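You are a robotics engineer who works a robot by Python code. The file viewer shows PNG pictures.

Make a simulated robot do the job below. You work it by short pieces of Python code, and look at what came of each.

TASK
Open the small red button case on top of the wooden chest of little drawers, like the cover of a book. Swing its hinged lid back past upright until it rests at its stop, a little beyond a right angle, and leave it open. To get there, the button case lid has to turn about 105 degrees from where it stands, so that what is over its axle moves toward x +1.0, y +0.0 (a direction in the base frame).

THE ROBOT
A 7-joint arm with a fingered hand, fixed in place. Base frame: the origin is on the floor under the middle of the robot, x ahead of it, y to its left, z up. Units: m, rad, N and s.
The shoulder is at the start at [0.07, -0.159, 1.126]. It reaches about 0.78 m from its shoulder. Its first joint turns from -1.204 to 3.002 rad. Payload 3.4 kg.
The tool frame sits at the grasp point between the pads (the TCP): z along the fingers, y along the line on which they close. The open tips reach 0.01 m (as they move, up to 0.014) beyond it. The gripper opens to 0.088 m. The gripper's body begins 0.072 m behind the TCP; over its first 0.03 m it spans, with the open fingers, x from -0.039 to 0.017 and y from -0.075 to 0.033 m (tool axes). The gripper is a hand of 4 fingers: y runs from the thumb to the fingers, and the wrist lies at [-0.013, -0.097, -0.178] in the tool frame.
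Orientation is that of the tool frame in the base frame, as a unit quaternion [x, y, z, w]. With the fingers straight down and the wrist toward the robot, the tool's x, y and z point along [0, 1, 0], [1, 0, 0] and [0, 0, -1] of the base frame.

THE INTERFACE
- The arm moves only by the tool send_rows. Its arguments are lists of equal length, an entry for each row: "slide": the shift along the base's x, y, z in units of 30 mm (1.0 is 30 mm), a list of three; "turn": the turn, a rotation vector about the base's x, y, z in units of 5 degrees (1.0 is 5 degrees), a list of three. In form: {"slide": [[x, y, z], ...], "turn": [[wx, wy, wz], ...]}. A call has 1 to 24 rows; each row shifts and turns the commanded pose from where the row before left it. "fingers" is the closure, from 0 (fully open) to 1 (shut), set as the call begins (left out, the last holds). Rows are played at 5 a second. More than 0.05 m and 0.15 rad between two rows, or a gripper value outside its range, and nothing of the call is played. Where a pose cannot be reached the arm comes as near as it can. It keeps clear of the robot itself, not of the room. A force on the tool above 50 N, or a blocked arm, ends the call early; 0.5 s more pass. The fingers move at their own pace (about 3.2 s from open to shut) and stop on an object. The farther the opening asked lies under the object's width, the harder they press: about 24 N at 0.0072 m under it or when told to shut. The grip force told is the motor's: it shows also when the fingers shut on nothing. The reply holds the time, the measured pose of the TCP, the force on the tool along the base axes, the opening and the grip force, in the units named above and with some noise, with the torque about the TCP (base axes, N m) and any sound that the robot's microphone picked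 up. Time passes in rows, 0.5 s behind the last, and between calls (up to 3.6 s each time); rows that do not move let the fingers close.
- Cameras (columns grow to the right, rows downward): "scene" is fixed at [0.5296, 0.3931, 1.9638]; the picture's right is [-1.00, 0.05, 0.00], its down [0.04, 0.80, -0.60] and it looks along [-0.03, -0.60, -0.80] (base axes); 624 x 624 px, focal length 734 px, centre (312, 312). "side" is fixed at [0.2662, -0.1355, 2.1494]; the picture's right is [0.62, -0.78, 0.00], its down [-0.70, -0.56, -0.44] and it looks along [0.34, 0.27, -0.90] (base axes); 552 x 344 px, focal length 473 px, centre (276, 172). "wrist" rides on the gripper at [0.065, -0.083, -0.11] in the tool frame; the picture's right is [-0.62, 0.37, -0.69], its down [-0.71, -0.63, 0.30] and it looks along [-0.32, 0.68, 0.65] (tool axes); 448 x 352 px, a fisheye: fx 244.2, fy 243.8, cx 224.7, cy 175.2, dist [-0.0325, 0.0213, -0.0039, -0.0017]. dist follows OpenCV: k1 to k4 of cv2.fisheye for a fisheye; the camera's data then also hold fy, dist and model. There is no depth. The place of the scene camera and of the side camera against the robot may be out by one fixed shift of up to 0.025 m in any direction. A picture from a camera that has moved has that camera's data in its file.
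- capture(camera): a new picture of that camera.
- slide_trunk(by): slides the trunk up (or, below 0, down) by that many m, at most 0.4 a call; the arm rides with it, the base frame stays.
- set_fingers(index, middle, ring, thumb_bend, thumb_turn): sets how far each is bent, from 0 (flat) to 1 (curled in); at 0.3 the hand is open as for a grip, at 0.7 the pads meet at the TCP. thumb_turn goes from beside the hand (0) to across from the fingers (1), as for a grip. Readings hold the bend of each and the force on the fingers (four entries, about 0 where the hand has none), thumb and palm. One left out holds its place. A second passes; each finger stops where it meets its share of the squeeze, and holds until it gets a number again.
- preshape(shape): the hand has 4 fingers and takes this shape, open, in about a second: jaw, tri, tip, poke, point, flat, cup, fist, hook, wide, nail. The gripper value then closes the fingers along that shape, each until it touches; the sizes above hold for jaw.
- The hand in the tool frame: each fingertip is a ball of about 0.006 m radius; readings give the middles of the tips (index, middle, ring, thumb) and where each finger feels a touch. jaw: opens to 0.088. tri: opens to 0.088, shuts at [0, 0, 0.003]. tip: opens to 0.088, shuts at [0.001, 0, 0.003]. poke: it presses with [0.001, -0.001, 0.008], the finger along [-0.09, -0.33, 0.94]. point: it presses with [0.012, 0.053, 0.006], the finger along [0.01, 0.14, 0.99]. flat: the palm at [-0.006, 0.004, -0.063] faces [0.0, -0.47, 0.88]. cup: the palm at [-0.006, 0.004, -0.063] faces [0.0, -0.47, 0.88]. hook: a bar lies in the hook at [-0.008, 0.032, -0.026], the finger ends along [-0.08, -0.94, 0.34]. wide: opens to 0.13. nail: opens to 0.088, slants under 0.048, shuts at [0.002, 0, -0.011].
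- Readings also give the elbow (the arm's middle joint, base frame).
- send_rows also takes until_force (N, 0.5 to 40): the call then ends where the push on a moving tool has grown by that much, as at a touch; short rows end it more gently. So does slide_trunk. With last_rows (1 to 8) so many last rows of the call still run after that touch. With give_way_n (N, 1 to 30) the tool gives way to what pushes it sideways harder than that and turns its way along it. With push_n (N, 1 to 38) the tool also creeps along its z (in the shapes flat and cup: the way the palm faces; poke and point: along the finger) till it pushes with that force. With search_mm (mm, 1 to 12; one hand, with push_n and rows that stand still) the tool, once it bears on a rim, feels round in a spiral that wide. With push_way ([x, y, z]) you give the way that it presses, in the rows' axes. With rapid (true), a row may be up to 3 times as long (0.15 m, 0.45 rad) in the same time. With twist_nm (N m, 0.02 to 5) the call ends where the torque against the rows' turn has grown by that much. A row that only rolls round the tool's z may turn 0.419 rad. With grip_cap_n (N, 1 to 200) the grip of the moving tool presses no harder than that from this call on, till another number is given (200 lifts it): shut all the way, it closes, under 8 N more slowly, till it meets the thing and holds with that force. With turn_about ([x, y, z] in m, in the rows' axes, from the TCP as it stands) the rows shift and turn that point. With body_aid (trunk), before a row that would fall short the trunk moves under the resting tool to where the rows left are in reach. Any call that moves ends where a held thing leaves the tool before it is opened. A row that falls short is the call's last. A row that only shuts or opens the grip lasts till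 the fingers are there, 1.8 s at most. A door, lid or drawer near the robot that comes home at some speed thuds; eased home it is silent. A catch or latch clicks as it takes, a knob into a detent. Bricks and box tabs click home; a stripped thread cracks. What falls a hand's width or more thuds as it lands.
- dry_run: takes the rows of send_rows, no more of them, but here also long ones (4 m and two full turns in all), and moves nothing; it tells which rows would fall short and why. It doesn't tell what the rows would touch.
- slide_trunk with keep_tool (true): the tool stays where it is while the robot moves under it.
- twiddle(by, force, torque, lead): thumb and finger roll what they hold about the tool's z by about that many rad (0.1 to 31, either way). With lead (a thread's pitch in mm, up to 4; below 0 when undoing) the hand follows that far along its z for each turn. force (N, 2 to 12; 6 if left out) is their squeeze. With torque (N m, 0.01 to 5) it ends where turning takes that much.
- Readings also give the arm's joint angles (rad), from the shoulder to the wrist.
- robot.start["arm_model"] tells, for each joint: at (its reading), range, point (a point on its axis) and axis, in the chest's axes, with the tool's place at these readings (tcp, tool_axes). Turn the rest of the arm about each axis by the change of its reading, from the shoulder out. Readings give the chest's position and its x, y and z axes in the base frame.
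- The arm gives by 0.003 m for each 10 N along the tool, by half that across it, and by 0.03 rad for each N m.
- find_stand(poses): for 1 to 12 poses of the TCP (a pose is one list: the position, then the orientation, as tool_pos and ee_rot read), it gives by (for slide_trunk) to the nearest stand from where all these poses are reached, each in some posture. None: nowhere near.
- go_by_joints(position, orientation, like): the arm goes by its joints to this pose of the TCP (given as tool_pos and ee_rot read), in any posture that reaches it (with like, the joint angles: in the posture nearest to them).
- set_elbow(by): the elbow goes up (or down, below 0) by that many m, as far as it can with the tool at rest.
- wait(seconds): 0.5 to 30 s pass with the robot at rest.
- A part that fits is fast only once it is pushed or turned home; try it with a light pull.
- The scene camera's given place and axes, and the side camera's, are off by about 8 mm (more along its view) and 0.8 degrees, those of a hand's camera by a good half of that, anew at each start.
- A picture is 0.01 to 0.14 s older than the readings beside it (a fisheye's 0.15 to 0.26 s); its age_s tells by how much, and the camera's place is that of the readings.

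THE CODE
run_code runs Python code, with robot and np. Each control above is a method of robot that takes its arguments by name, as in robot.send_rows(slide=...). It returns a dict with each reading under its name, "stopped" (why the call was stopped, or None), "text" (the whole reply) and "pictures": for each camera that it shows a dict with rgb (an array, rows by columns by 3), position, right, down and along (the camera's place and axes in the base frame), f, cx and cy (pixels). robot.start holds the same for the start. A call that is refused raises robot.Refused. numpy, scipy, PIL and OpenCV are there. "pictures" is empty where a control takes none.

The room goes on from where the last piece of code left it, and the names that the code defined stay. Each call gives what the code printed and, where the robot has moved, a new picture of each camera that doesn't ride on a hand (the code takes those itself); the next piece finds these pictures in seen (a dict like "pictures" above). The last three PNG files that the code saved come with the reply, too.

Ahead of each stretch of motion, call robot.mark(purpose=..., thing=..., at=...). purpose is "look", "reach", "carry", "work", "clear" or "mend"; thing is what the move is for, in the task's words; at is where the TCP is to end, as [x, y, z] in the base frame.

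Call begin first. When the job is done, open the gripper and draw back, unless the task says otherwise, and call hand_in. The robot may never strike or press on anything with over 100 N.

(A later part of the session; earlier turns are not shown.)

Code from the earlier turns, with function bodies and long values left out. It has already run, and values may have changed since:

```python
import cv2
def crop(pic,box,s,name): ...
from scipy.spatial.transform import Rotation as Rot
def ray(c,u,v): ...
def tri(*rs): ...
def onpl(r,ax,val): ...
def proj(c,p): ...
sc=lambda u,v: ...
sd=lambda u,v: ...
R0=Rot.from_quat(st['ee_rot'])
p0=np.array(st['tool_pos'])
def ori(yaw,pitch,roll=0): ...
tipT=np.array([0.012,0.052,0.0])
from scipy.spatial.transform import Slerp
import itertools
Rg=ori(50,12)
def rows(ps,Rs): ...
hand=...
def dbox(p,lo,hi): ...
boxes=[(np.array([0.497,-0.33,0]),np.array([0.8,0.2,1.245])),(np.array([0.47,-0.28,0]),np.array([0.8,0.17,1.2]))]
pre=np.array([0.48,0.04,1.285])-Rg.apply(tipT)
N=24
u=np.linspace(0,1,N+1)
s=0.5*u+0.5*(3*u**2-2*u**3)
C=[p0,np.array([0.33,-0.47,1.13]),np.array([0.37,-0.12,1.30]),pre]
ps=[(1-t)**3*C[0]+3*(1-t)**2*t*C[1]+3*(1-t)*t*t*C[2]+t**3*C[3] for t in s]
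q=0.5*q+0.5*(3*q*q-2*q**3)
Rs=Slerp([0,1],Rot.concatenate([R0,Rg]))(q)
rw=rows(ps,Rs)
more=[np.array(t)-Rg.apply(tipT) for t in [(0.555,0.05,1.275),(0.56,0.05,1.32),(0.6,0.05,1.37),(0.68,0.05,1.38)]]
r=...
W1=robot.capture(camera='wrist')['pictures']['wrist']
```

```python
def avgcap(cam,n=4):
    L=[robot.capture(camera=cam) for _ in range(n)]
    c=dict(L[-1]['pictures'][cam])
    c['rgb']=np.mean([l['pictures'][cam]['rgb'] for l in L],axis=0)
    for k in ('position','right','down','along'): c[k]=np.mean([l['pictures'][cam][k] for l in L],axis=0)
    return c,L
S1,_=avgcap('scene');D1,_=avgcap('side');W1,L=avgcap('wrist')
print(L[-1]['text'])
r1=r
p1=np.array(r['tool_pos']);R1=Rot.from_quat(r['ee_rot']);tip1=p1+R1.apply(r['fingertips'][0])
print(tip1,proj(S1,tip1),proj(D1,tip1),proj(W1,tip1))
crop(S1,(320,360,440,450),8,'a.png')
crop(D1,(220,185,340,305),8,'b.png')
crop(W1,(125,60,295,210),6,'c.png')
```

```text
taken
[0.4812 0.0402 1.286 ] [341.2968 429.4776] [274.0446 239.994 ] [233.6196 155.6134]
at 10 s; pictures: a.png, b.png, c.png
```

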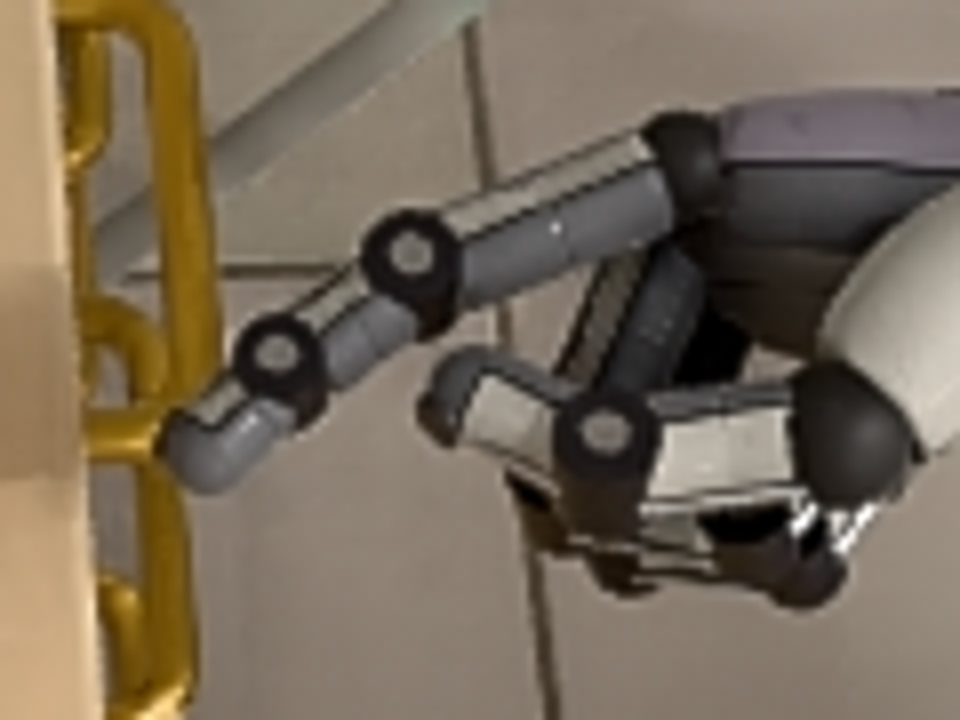

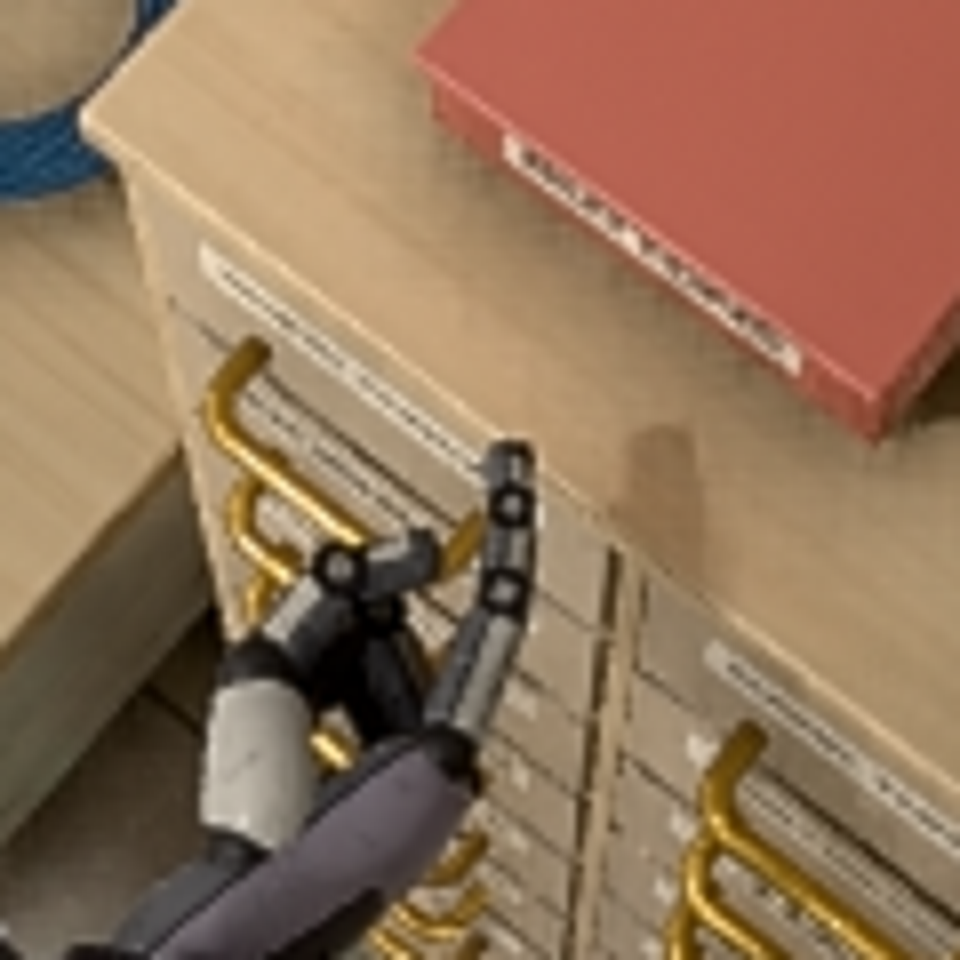

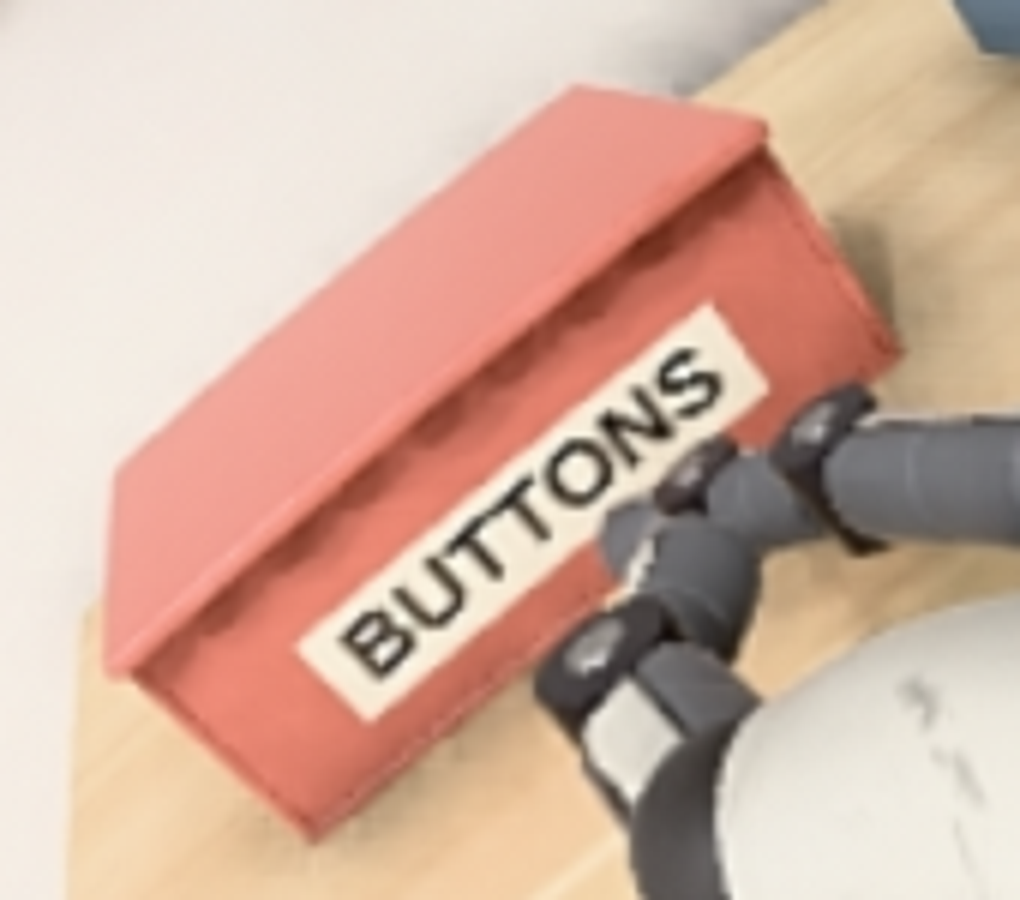

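```python
from scipy.optimize import least_squares
th1=p1+R1.apply(r['fingertips'][3])
fS=lambda u,v:(150+u/5,340+v/5);fD=lambda u,v:(250+u/7,135+v/7);fW=lambda u,v:(125+u/6,60+v/6)
def adj(c,d):
    R=Rot.from_rotvec(d[3:]);o=dict(c);o['position']=c['position']+d[:3]
    for k in('right','down','along'):o[k]=R.apply(c[k])
    return o
def geo(g):
    x,y,z,L,w,h,ov,yaw=g[:8];R=Rot.from_euler('z',yaw);o=np.array([x,y,z])
    f=lambda *a:o+R.apply(a)
    return dict(bm=f(L,-w/2,0),fm=f(0,-w/2,0),fp=f(0,w/2,0),bp=f(L,w/2,0),Bfp=f(ov,w/2,-h),Bfm=f(ov,-w/2,-h),Bbp=f(L,w/2,-h),
      ch=np.array([g[8],g[9],z-h]),ch2=np.array([g[10],g[11],z-h]),tip=tip1,th=th1,bl1=g[12:15],bl2=g[15:18])
obs=[(0,'bm',fS(152,130)),(0,'fm',fS(665,109)),(0,'fp',fS(688,731)),(0,'bp',fS(112,760)),(0,'Bfp',fS(654,850)),(0,'Bbp',fS(146,874)),(0,'ch',(340,581)),(0,'ch2',(314,189)),(0,'tip',(346,416.3)),(0,'th',(379,408.8)),(0,'bl1',(281,292)),(0,'bl2',(185,296)),
(1,'bm',fD(786,410)),(1,'fm',fD(555,698)),(1,'fp',fD(151,400)),(1,'bp',fD(386,131)),(1,'Bfp',fD(168,455)),(1,'Bfm',fD(556,741)),(1,'ch',(230.2,199.5)),(1,'tip',(283.4,242.8)),(1,'th',(272.3,254.8)),(1,'bl1',(369,268)),(1,'bl2',(403.5,222.5)),
(2,'bm',fW(575,84)),(2,'fm',fW(765,122)),(2,'fp',fW(105,664)),(2,'bp',fW(115,472)),(2,'Bfp',fW(313,845)),(2,'Bfm',fW(906,352)),(2,'tip',fW(645,543)),(2,'th',fW(705,570)),(2,'ch',(340/2.5,680/2.5)),(2,'ch2',(1098/2.5,38/2.5)),(2,'bl1',(786/2.5,91/2.5)),(2,'bl2',(678/2.5,96/2.5))]
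def cams(x): return [adj(c,x[6*i:6*i+6]+(np.r_[x[18:21],0,0,0] if i<2 else 0)) for i,c in enumerate((S1,D1,W1))]
def res(x):
    cs=cams(x);G=geo(x[21:])
    e=[(proj(cs[i],G[n])-uv)/(1.5 if n in('th','ch2') else 0.6) for i,n,uv in obs]
    sg=np.r_[[.008]*3,[.01]*3,[.008]*3,[.01]*3,[.003]*3,[.006]*3,[.015]*3]
    return np.r_[np.ravel(e),x[:21]/sg]
x0=np.r_[np.zeros(21),.55,.05,1.29,.11,.14,.055,.008,0,.5,.19,.5,-.33,.55,-.12,1.29,.66,-.12,1.29]
o=least_squares(res,x0,x_scale=0.01)
print(o.cost,o.x[:21]);print(o.x[21:]);print(np.sqrt(np.diag(np.linalg.inv(o.jac.T@o.jac)))[21:])
print(o.fun[:2*len(obs)].round(1))
CS=cams(o.x);g=o.x[21:]
print('shelf',tri(ray(CS[0],64,612),ray(CS[1],246,32)))
```

```text
32.33768217973618 [ 0.0028 -0.0004 -0.0045  0.0033  0.0048  0.0011 -0.0013  0.0028  0.0032
  0.0047  0.0086  0.0116 -0.0016  0.0031 -0.0024 -0.0014  0.0044 -0.0051
  0.0052  0.0082 -0.0045]
[ 0.5436  0.0498  1.2997  0.1085  0.1405  0.0558  0.008   0.0021  0.4961
  0.193   0.4938 -0.3356  0.5429 -0.1124  1.2993  0.6519 -0.1142  1.2992]
[0.001  0.0005 0.0007 0.0013 0.0016 0.0008 0.0007 0.0054 0.001  0.0018
 0.0025 0.0051 0.0014 0.0018 0.0009 0.0023 0.002  0.0012]
[-0.8 -0.5 -0.1 -0.6 -0.6  0.9 -1.1  0.4 -0.5 -0.7  1.4 -0.5  1.4 -0.2
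  0.1  0.1 -0.3 -0.5 -0.2  1.   0.8  2.  -0.1 -0.7  0.1  0.5  0.1  1.2
 -0.5  0.  -0.1  0.3  0.4  0.2 -0.4  0.7 -0.4 -1.1 -0.5  0.3 -0.4 -0.
  1.6 -2.7 -0.3  0.5  0.2  0.1 -0.8 -0.9  0.3  1.2 -0.8  0.6  1.7 -0.4
 -0.7  1.9  0.5 -0.8 -1.   2.  -0.8 -1.7 -0.1 -0.3  1.6 -1.7 -0.5  0.8]
shelf (array([0.6733, 0.2817, 1.5199]), [0.0037, 0.0037])
at 10 s; pictures: none, as the robot has not moved
```

```python
tipT=np.array([0.0124,0.0523,-0.0005])
R2=ori(50,14)
tgt=np.array([0.5445,0.05,1.2850]);p2=tgt-R2.apply(tipT)
u=np.linspace(0,1,9);s=np.sin(u*np.pi/2)*0.6+0.4*(3*u*u-2*u**3)
ps=[p1+(p2-p1)*t for t in s];Rs=Slerp([0,1],Rot.concatenate([R1,R2]))(np.clip(s,0,1))
rw=rows(ps,Rs);d=robot.dry_run(**rw);print(d['text'])
def tipof(r): return np.array(r['tool_pos'])+Rot.from_quat(r['ee_rot']).apply(r['fingertips'][0])
if 'every row is in reach' in d['text']:
    robot.mark(purpose='reach',thing='red button case lid',at=list(map(float,p2)))
    r=robot.send_rows(**rw,until_force=4);print(r['text']);print(tipof(r))
    S2,_=avgcap('scene');D2,_=avgcap('side');W2,_=avgcap('wrist')
    crop(S2,(160,340,420,540),4,'a.png');crop(D2,(250,140,380,280),7,'b.png');crop(W2,(100,20,360,260),4,'c.png')
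```

```text
every row is in reach
fingertips at the last pose, as now bent (base frame): [[0.543, 0.051, 1.285], [0.466, 0.051, 1.284], [0.458, 0.049, 1.273], [0.51, 0.05, 1.297]]
t: 12.7
tool_pos: [0.5024, 0.0848, 1.2836]
ee_rot: [0.713, 0.261, 0.56, -0.332]
ft_force: [-0.2, 0.1, 0.4]
ft_torque: [-0.02, 0.01, -0.01]
gripper_width: 0.0805
gripper_force: 0.0
shape: point
bend: [0.29, 1.0, 1.0, 0.98, 0.87]
finger forces: [0.5, 0.0, 0.1, 0.0, 0.1, 0.0]
fingertips: [[0.0125, 0.0523, -0.0005], [-0.0078, -0.0056, -0.048], [-0.0207, -0.0082, -0.0529], [0.0151, 0.0256, -0.0222]]
touch: [[0.0167, 0.0576, 0.0041], -, -, -]
joint angles: [1.958, 0.503, 1.848, 2.014, -2.349, -1.461, 2.915]
elbow: [0.3055, -0.27, 1.2329]
joints allow a turn about the tool's z of: [0.698, -0.698]
trunk travel left (down, up): [-0.749, 0.091]
chest position: [0.0005, -0.0002, 1.1259]
chest axes: [[1.0, 0.0, -0.0005], [0.0, 1.0, 0.0008], [0.0005, -0.0008, 1.0]]
[0.5439 0.0508 1.2864]
at 13 s; pictures: scene, side, a.png, b.png, c.png
```

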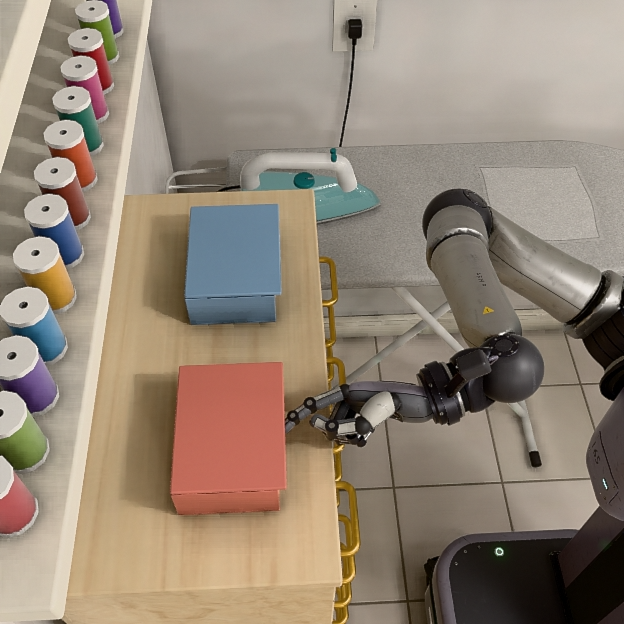

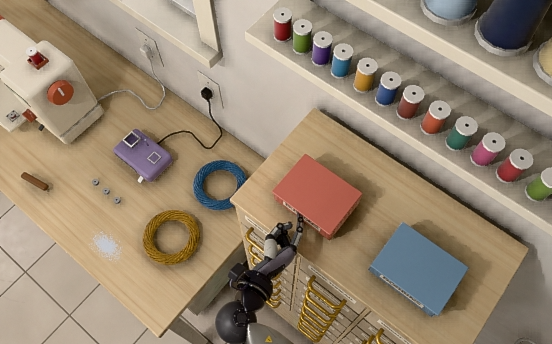

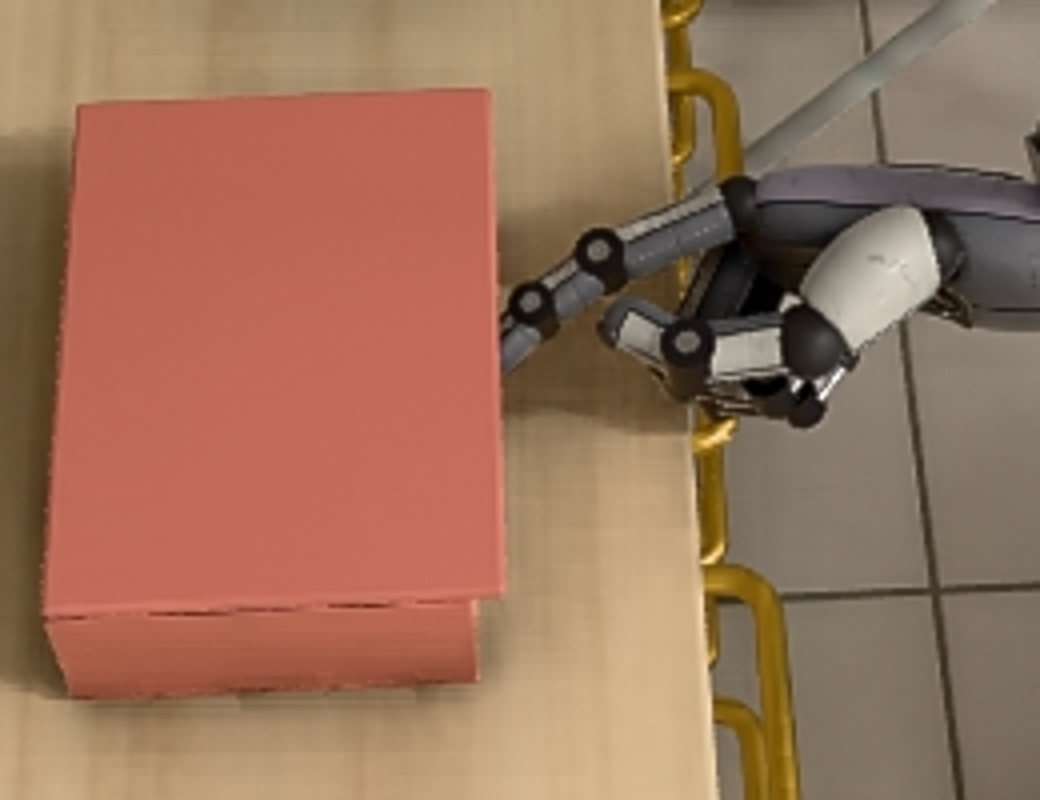

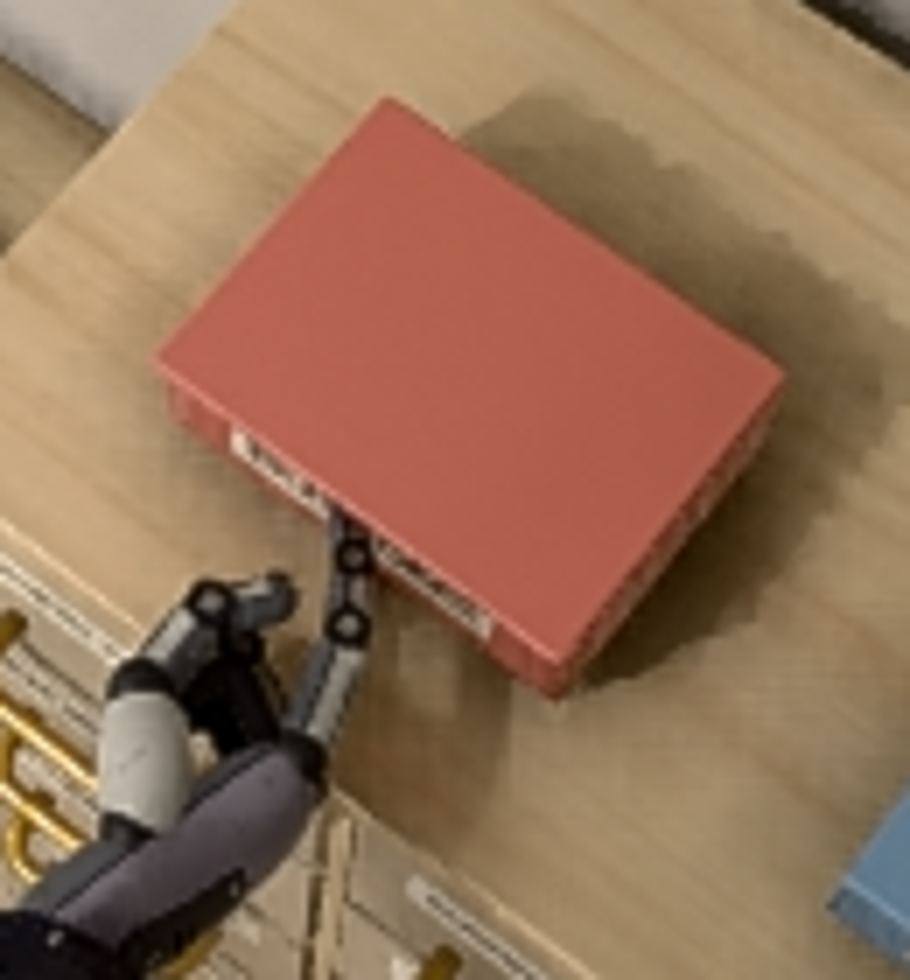

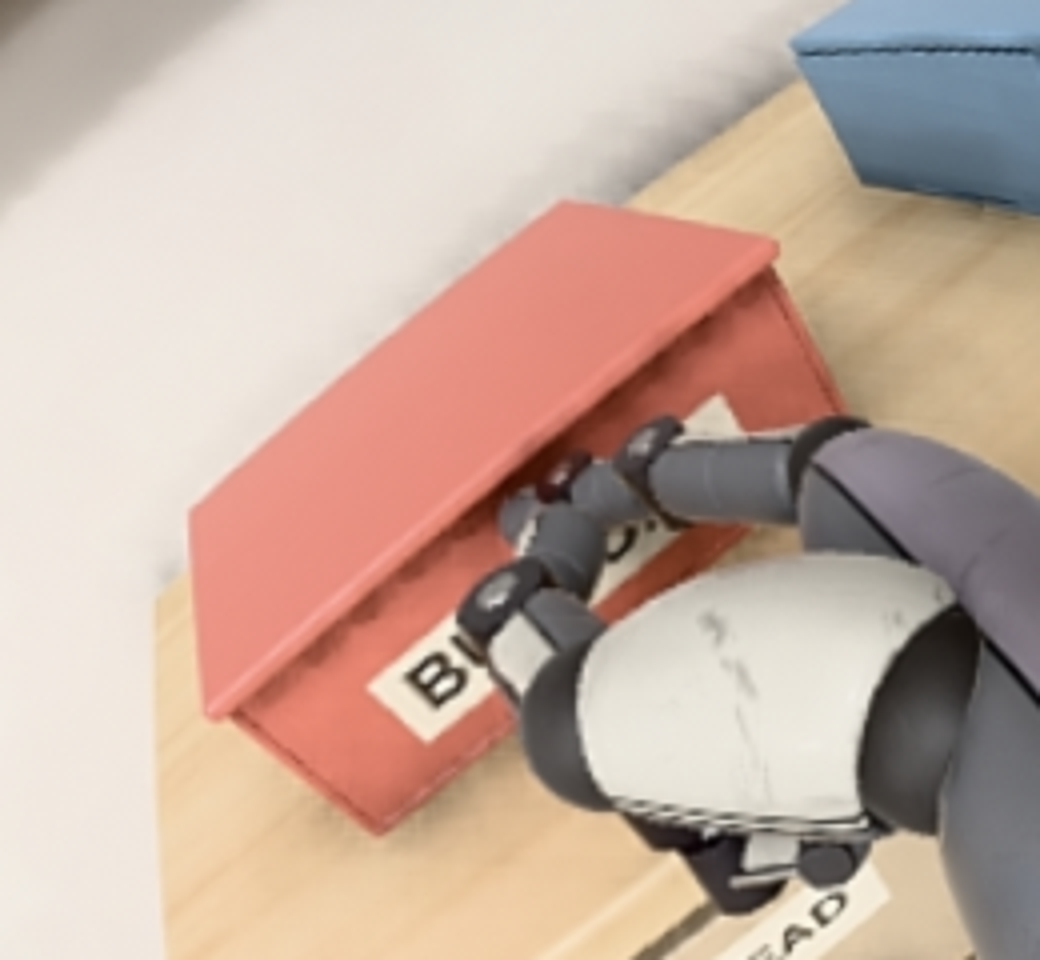

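```python
H=np.array([0.653,0.05,1.297])
def arc(phi,rho): return H+rho*np.array([-np.cos(np.radians(phi)),0,np.sin(np.radians(phi))])
t0=np.array([0.544,0.05,1.286])
T=[t0]+[np.array([0.544,0.05,z]) for z in (1.289,1.2925,1.296,1.300,1.304)]
for phi,rho in [(6.5,.108),(9.5,.1065),(13,.105),(17,.1035),(21,.102),(25.5,.101),(30,.100),(35,.099),(40,.099),(45,.099),(49,.099)]: T.append(arc(phi,rho))
rw=rows(T,[R2]*len(T));d=robot.dry_run(**rw);print(d['text'])
if 'every row is in reach' in d['text']:
    robot.mark(purpose='work',thing='red button case lid',at=list(map(float,T[-1]-R2.apply(tipT))))
    r=robot.send_rows(**rw,until_force=6);print(r['text']);print(tipof(r),T[-1])
    S3,_=avgcap('scene');D3,_=avgcap('side');W3,_=avgcap('wrist')
    crop(S3,(140,300,400,540),4,'a.png');crop(D3,(250,120,390,260),7,'b.png');crop(W3,(100,40,380,320),3.5,'c.png')
```

```text
every row is in reach
fingertips at the last pose, as now bent (base frame): [[0.588, 0.051, 1.371], [0.51, 0.051, 1.37], [0.502, 0.049, 1.358], [0.555, 0.05, 1.382]]
t: 17.8
tool_pos: [0.5468, 0.0843, 1.3696]
ee_rot: [0.713, 0.26, 0.56, -0.333]
ft_force: [-0.2, 0.4, -0.9]
ft_torque: [0.02, -0.02, -0.04]
gripper_width: 0.0805
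gripper_force: 0.2
shape: point
bend: [0.29, 1.0, 1.0, 0.98, 0.87]
finger forces: [0.3, 0.0, 0.0, 0.1, 0.0, 0.0]
fingertips: [[0.0117, 0.0537, -0.0005], [-0.0078, -0.0056, -0.048], [-0.0207, -0.0082, -0.0529], [0.0151, 0.0256, -0.0222]]
joint angles: [2.056, 0.386, 1.916, 1.621, -2.234, -1.365, 2.656]
elbow: [0.3055, -0.2401, 1.2603]
joints allow a turn about the tool's z of: [1.047, -0.873]
trunk travel left (down, up): [-0.749, 0.091]
chest position: [0.0012, -0.0008, 1.1246]
chest axes: [[1.0, 0.0, -0.0006], [0.0, 1.0, 0.0008], [0.0006, -0.0008, 1.0]]
[0.5892 0.0494 1.3712] [0.5881 0.05   1.3717]
at 18 s; pictures: scene, side, a.png, b.png, c.png
```

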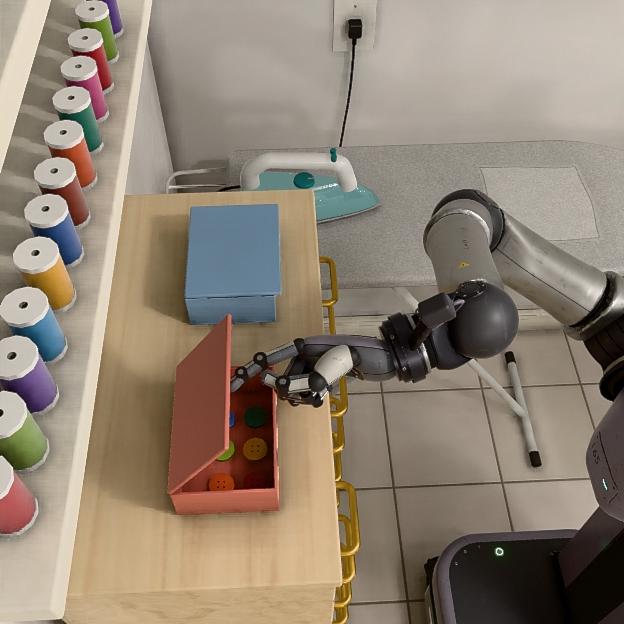

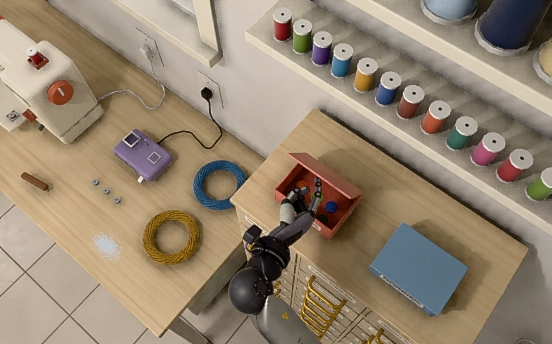

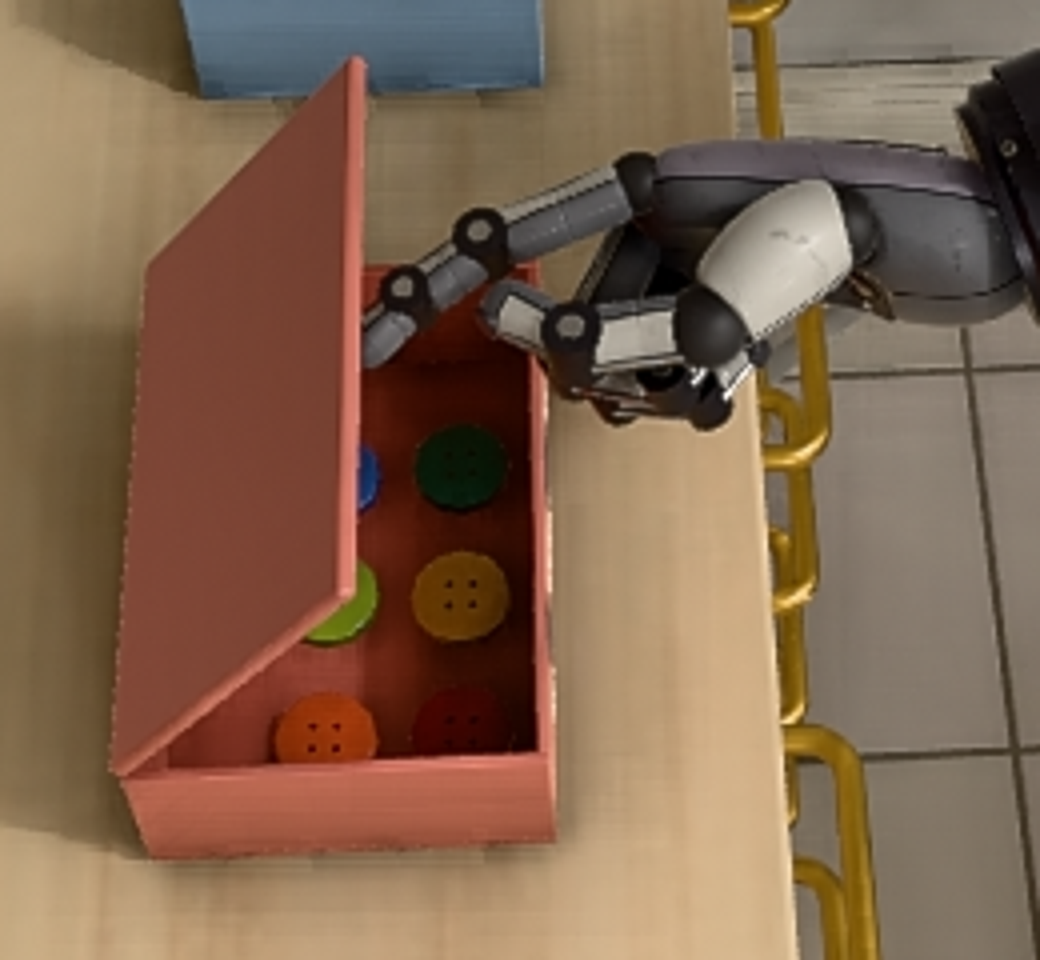

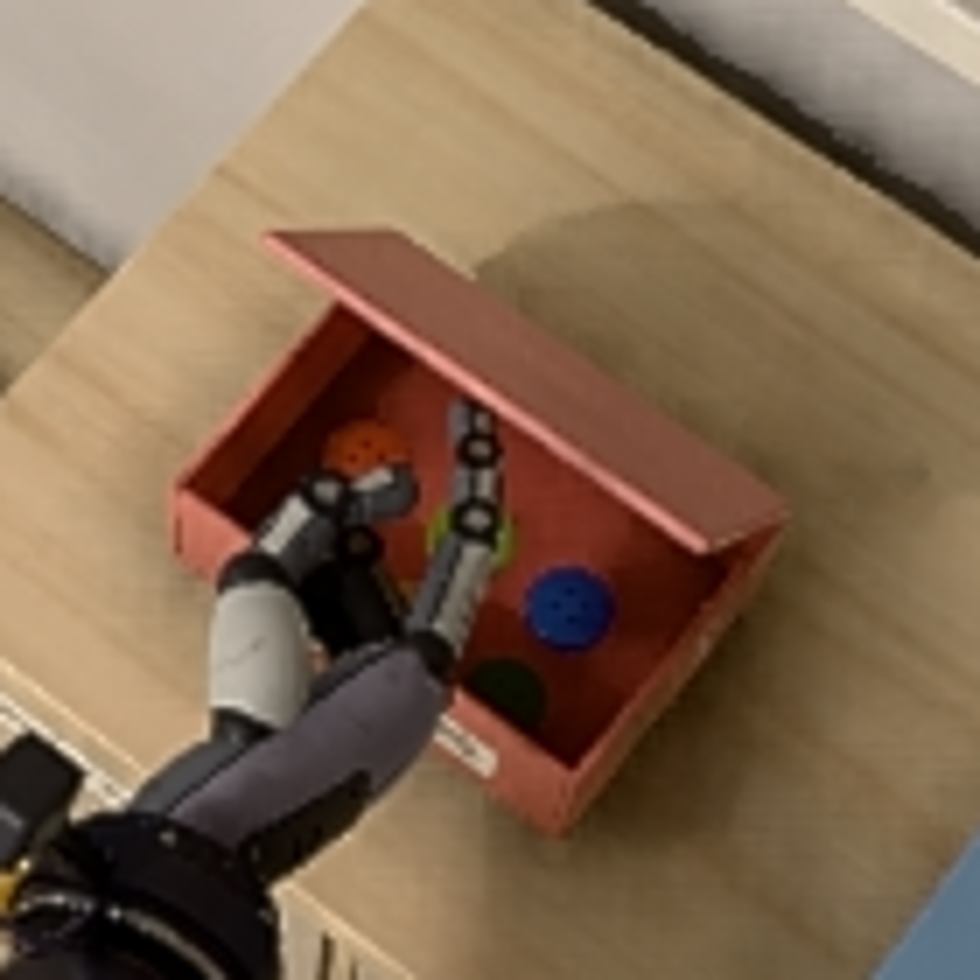

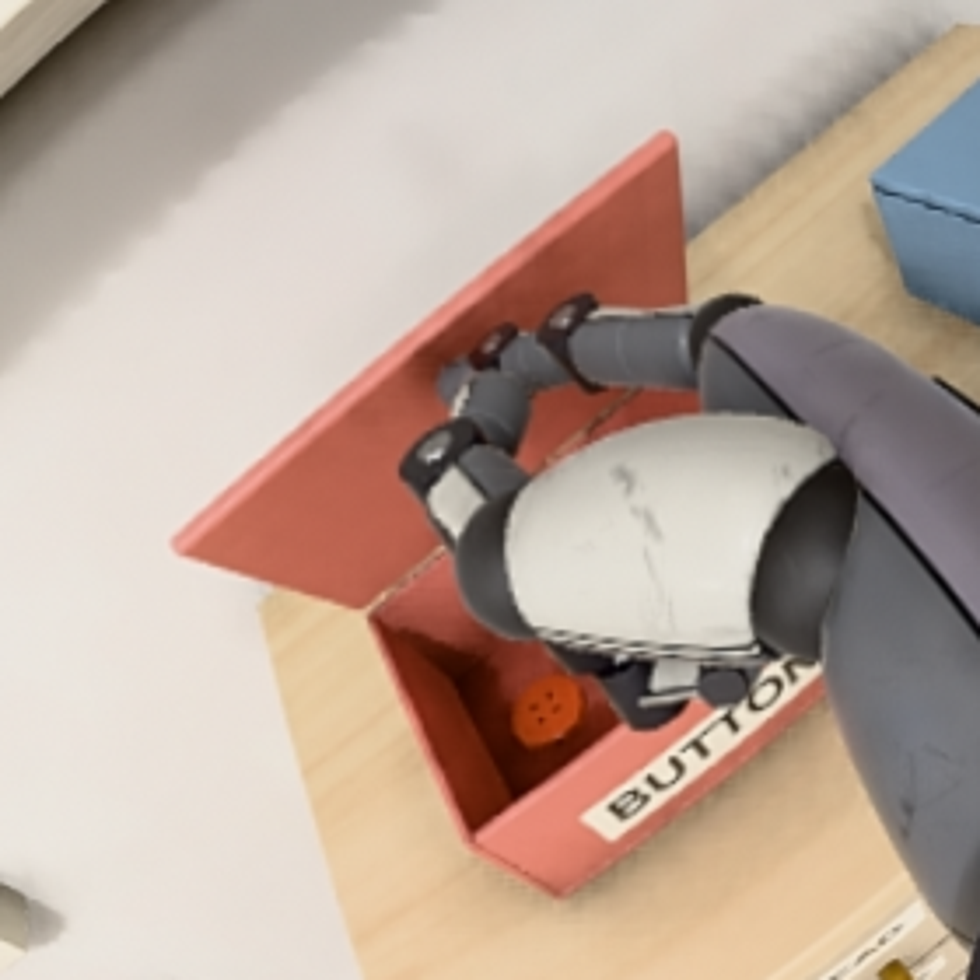

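```python
def lidang(a,b):
    p,e=tri(ray(CS[0],*a),ray(CS[1],*b));v=p-H
    return p,e,np.degrees(np.arctan2(v[2],-v[0])),np.hypot(v[0],v[2])
print(lidang((140+356/4,300+60/4),(250+705/7,120+550/7)));print(lidang((140+346/4,300+595/4),(250+264/7,120+236/7)))
T=[arc(phi,0.099-0.002*min(1,(phi-49)/30)) for phi in (49,52,56,60.5,65,69.5,74,78,82,85,88,90.5,93,95,97,98.5,99.5,100.3)]
rw=rows(T,[R2]*len(T));d=robot.dry_run(**rw);print(d['text'])
if 'every row is in reach' in d['text']:
    robot.mark(purpose='work',thing='red button case lid',at=list(map(float,T[-1]-R2.apply(tipT))))
    r=robot.send_rows(**rw,until_force=4);print(r['text']);print(tipof(r),T[-1])
    S4,_=avgcap('scene');D4,_=avgcap('side');W4,_=avgcap('wrist')
    crop(S4,(100,290,360,530),4,'a.png');crop(D4,(260,110,400,250),7,'b.png');crop(W4,(100,40,380,320),3.5,'c.png')
```

```text
(array([ 0.5932, -0.0202,  1.3862]), [0.0, 0.0], np.float64(56.16400146831197), np.float64(0.10738540683588889))
(array([0.5933, 0.1204, 1.3861]), [0.0003, 0.0003], np.float64(56.146640689194754), np.float64(0.10723864700829212))
every row is in reach
fingertips at the last pose, as now bent (base frame): [[0.671, 0.05, 1.392], [0.592, 0.051, 1.391], [0.584, 0.049, 1.379], [0.637, 0.05, 1.403]]
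t: 22.3
tool_pos: [0.6288, 0.0829, 1.3906]
ee_rot: [0.715, 0.257, 0.56, -0.331]
ft_force: [-0.7, 0.4, 0.4]
ft_torque: [-0.01, -0.01, -0.02]
gripper_width: 0.0805
gripper_force: 0.1
shape: point
bend: [0.29, 1.0, 1.0, 0.98, 0.87]
finger forces: [0.3, 0.0, 0.0, 0.1, 0.0, 0.0]
fingertips: [[0.0117, 0.0537, -0.0005], [-0.0078, -0.0056, -0.048], [-0.0207, -0.0082, -0.0529], [0.0151, 0.0256, -0.0222]]
touch: [[0.0083, 0.0585, 0.004], -, -, -]
joint angles: [2.054, 0.229, 1.895, 1.182, -2.217, -1.169, 2.438]
elbow: [0.3105, -0.1947, 1.2638]
joints allow a turn about the tool's z of: [0.873, -0.873]
trunk travel left (down, up): [-0.749, 0.091]
chest position: [0.0013, -0.0006, 1.1248]
chest axes: [[1.0, 0.0, -0.0007], [0.0, 1.0, 0.0006], [0.0007, -0.0006, 1.0]]
[0.6709 0.0476 1.3921] [0.6703 0.05   1.3924]
at 22 s; pictures: scene, side, a.png, b.png, c.png
```

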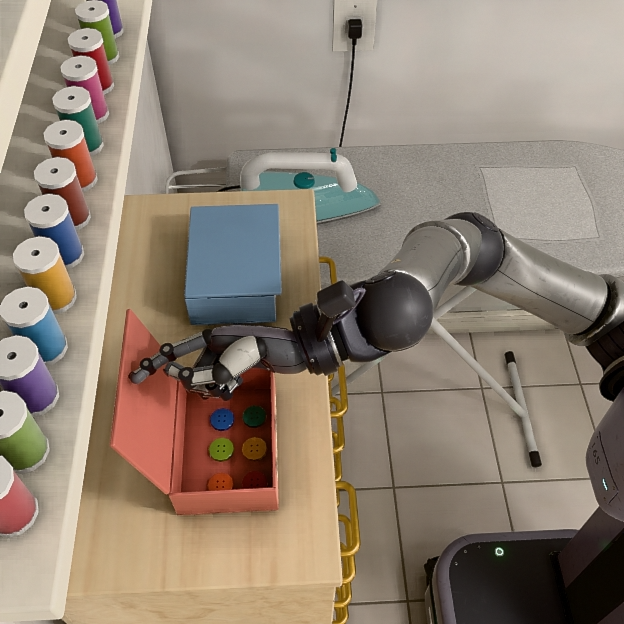

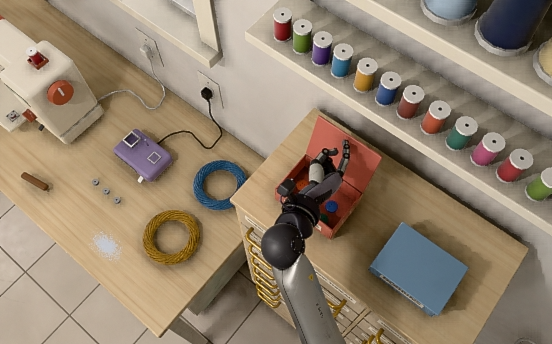

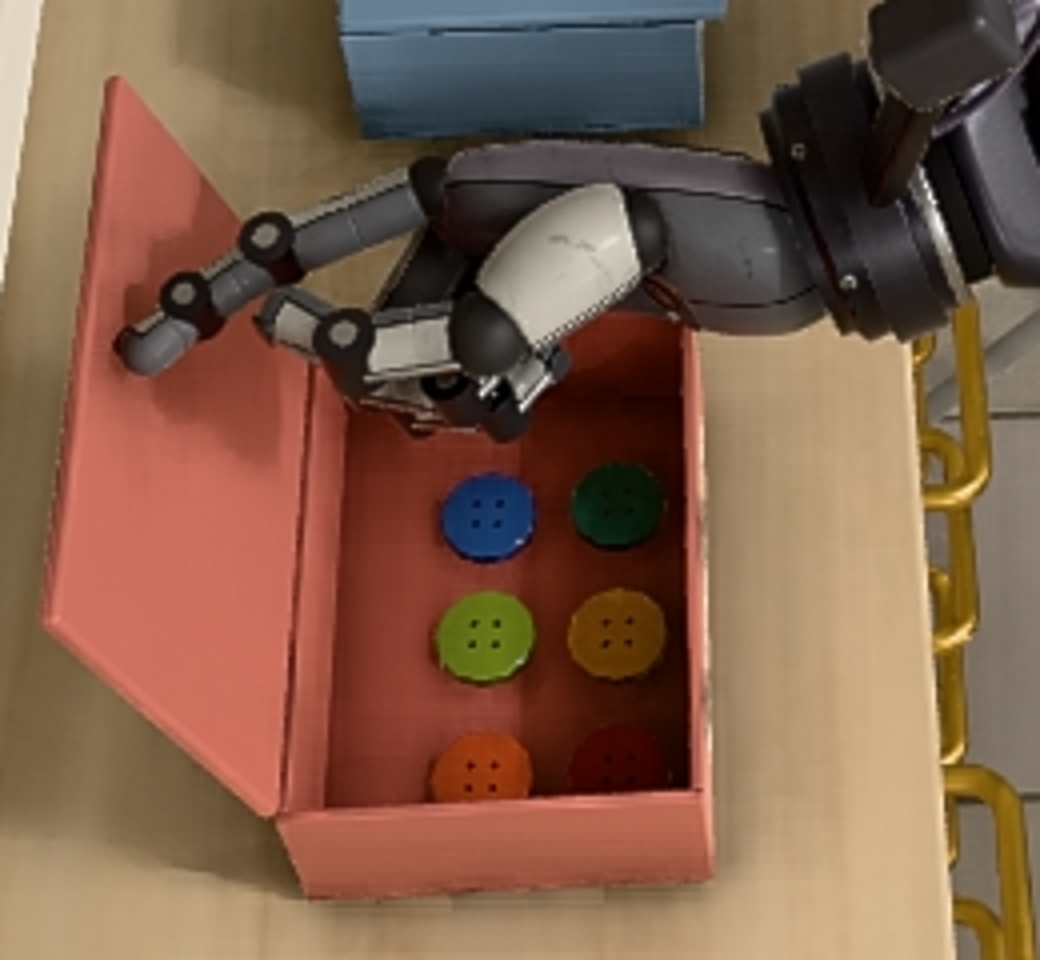

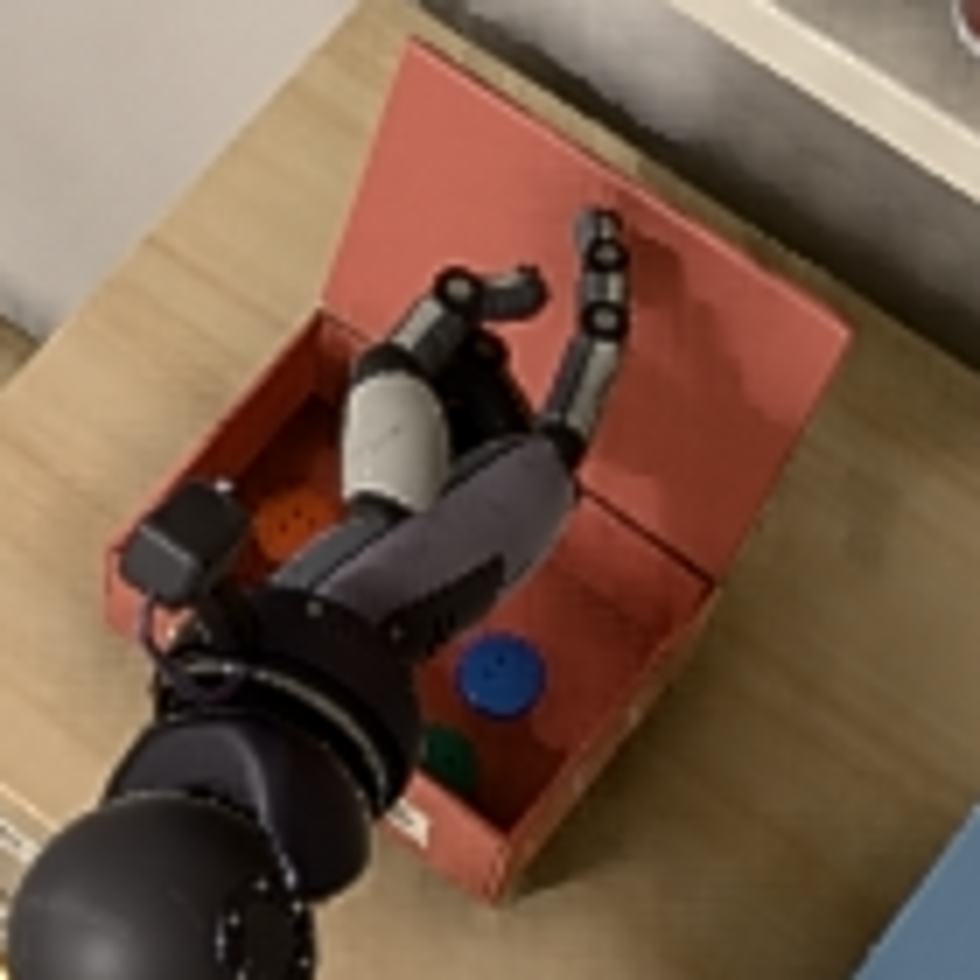

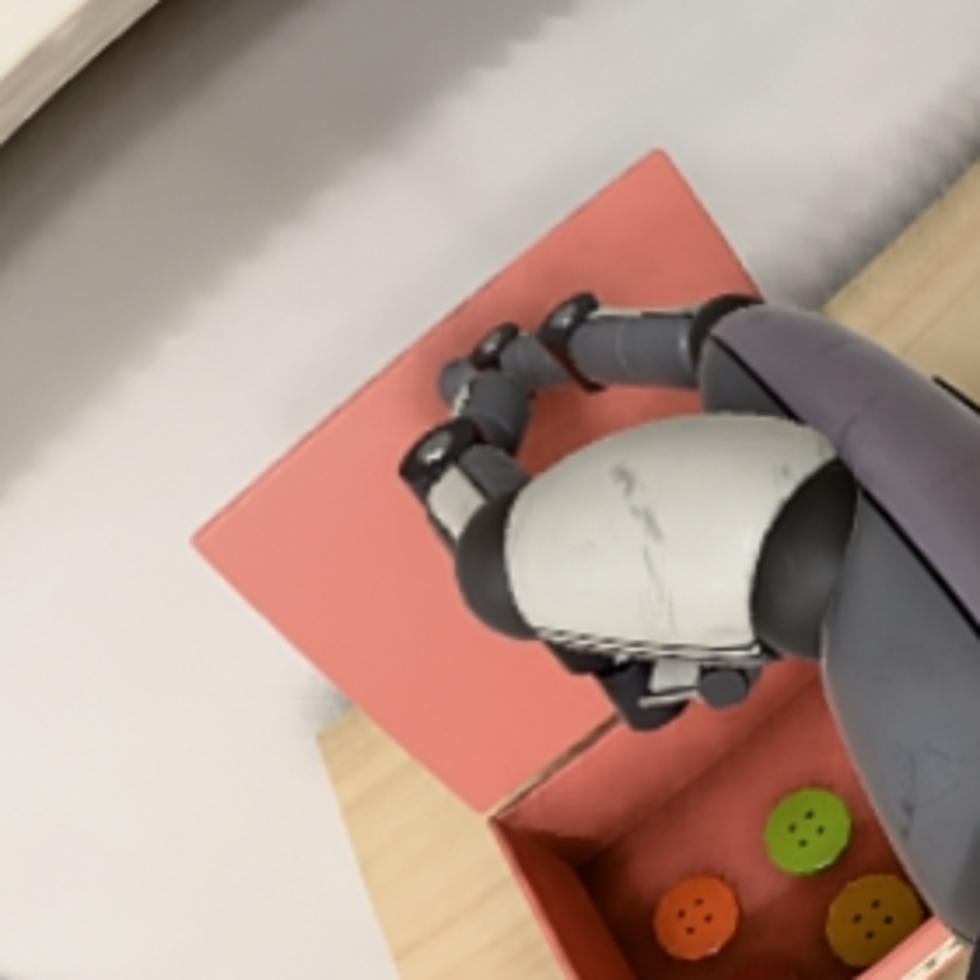

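```python
print(lidang((100+114/4,290+77/4),(260+852/7,110+330/7)));print(lidang((100+48/4,290+623/4),(260+413/7,110+38/7)))
def shift(A,B,box):
    x0,y0,x1,y1=box
    f=lambda c:(c['rgb'][y0:y1,x0:x1,1]).astype(np.float32)
    cc,M=cv2.findTransformECC(f(A),f(B),np.eye(2,3,dtype=np.float32),cv2.MOTION_TRANSLATION,(3,100,1e-6),None,3)
    return round(cc,3),M[:,2]
bx=dict(frontrim=(262,478,290,498),frontbot=(255,498,292,522),backbot=(168,501,200,522),ref=(320,565,350,595))
for n,b in bx.items(): print(n,shift(S3,S4,b))
```

```text
(array([ 0.6858, -0.0192,  1.4026]), [0.0, 0.0], np.float64(107.26937565558941), np.float64(0.11058822225743882))
(array([0.6864, 0.1205, 1.4011]), [0.0004, 0.0004], np.float64(107.77859212545854), np.float64(0.10933305849217471))
frontrim (0.993, array([-1.2115, -0.7422], dtype=float32))
frontbot (0.957, array([-1.5713,  0.0211], dtype=float32))
backbot (0.989, array([-0.7798,  0.0518], dtype=float32))
ref (1.0, array([ 0.0094, -0.0194], dtype=float32))
at 22 s; pictures: none, as the robot has not moved
```

```python
pa=np.array(r['tool_pos']);pb=pa+np.array([-0.19,-0.04,0.015])
u=np.linspace(0,1,14);s=10*u**3-15*u**4+6*u**5
T=[pa+(pb-pa)*t for t in s]
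rw=rows(T,[R2]*len(T));d=robot.dry_run(**rw);print(d['text'])
if 'every row is in reach' in d['text']:
    robot.mark(purpose='clear',thing='red button case lid',at=list(map(float,pb)))
    r=robot.send_rows(**rw,fingers=0);print(r['text'])
    S5,_=avgcap('scene');D5,_=avgcap('side');W5,_=avgcap('wrist')
    crop(S5,(100,290,360,530),4,'a.png');crop(D5,(260,110,400,250),7,'b.png');crop(W5,(0,0,448,352),2.5,'c.png')
    bx['lidcorner']=(105,435,130,462)
    for n,b in bx.items(): print(n,shift(S4,S5,b))
```

```text
every row is in reach
fingertips at the last pose, as now bent (base frame): [[0.48, 0.01, 1.407], [0.402, 0.011, 1.406], [0.394, 0.009, 1.394], [0.447, 0.01, 1.418]]
t: 25.2
tool_pos: [0.439, 0.044, 1.4046]
ee_rot: [0.715, 0.256, 0.56, -0.331]
ft_force: [0.4, -0.7, 0.3]
ft_torque: [-0.02, 0.0, -0.05]
gripper_width: 0.0805
gripper_force: 0.0
shape: point
bend: [0.29, 1.0, 1.0, 0.98, 0.87]
finger forces: [0.1, 0.0, 0.1, 0.0, 0.0, 0.0]
fingertips: [[0.0124, 0.0521, -0.0003], [-0.0078, -0.0056, -0.048], [-0.0207, -0.0082, -0.0529], [0.0151, 0.0256, -0.0222]]
joint angles: [2.194, 0.524, 2.059, 1.873, -2.035, -1.607, 2.716]
elbow: [0.2697, -0.2752, 1.2846]
joints allow a turn about the tool's z of: [0.524, -4.189]
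trunk travel left (down, up): [-0.749, 0.091]
chest position: [0.001, -0.0009, 1.1245]
chest axes: [[1.0, 0.0, -0.0004], [0.0, 1.0, 0.0009], [0.0004, -0.0009, 1.0]]
frontrim (0.993, array([0.1268, 0.679 ], dtype=float32))
frontbot (0.967, array([-0.4697,  0.0613], dtype=float32))
backbot (0.997, array([-0.0176, -0.0008], dtype=float32))
ref (0.999, array([-0.009 ,  0.0077], dtype=float32))
lidcorner (0.952, array([2.1078, 0.9183], dtype=float32))
at 25 s; pictures: scene, side, a.png, b.png, c.png
```

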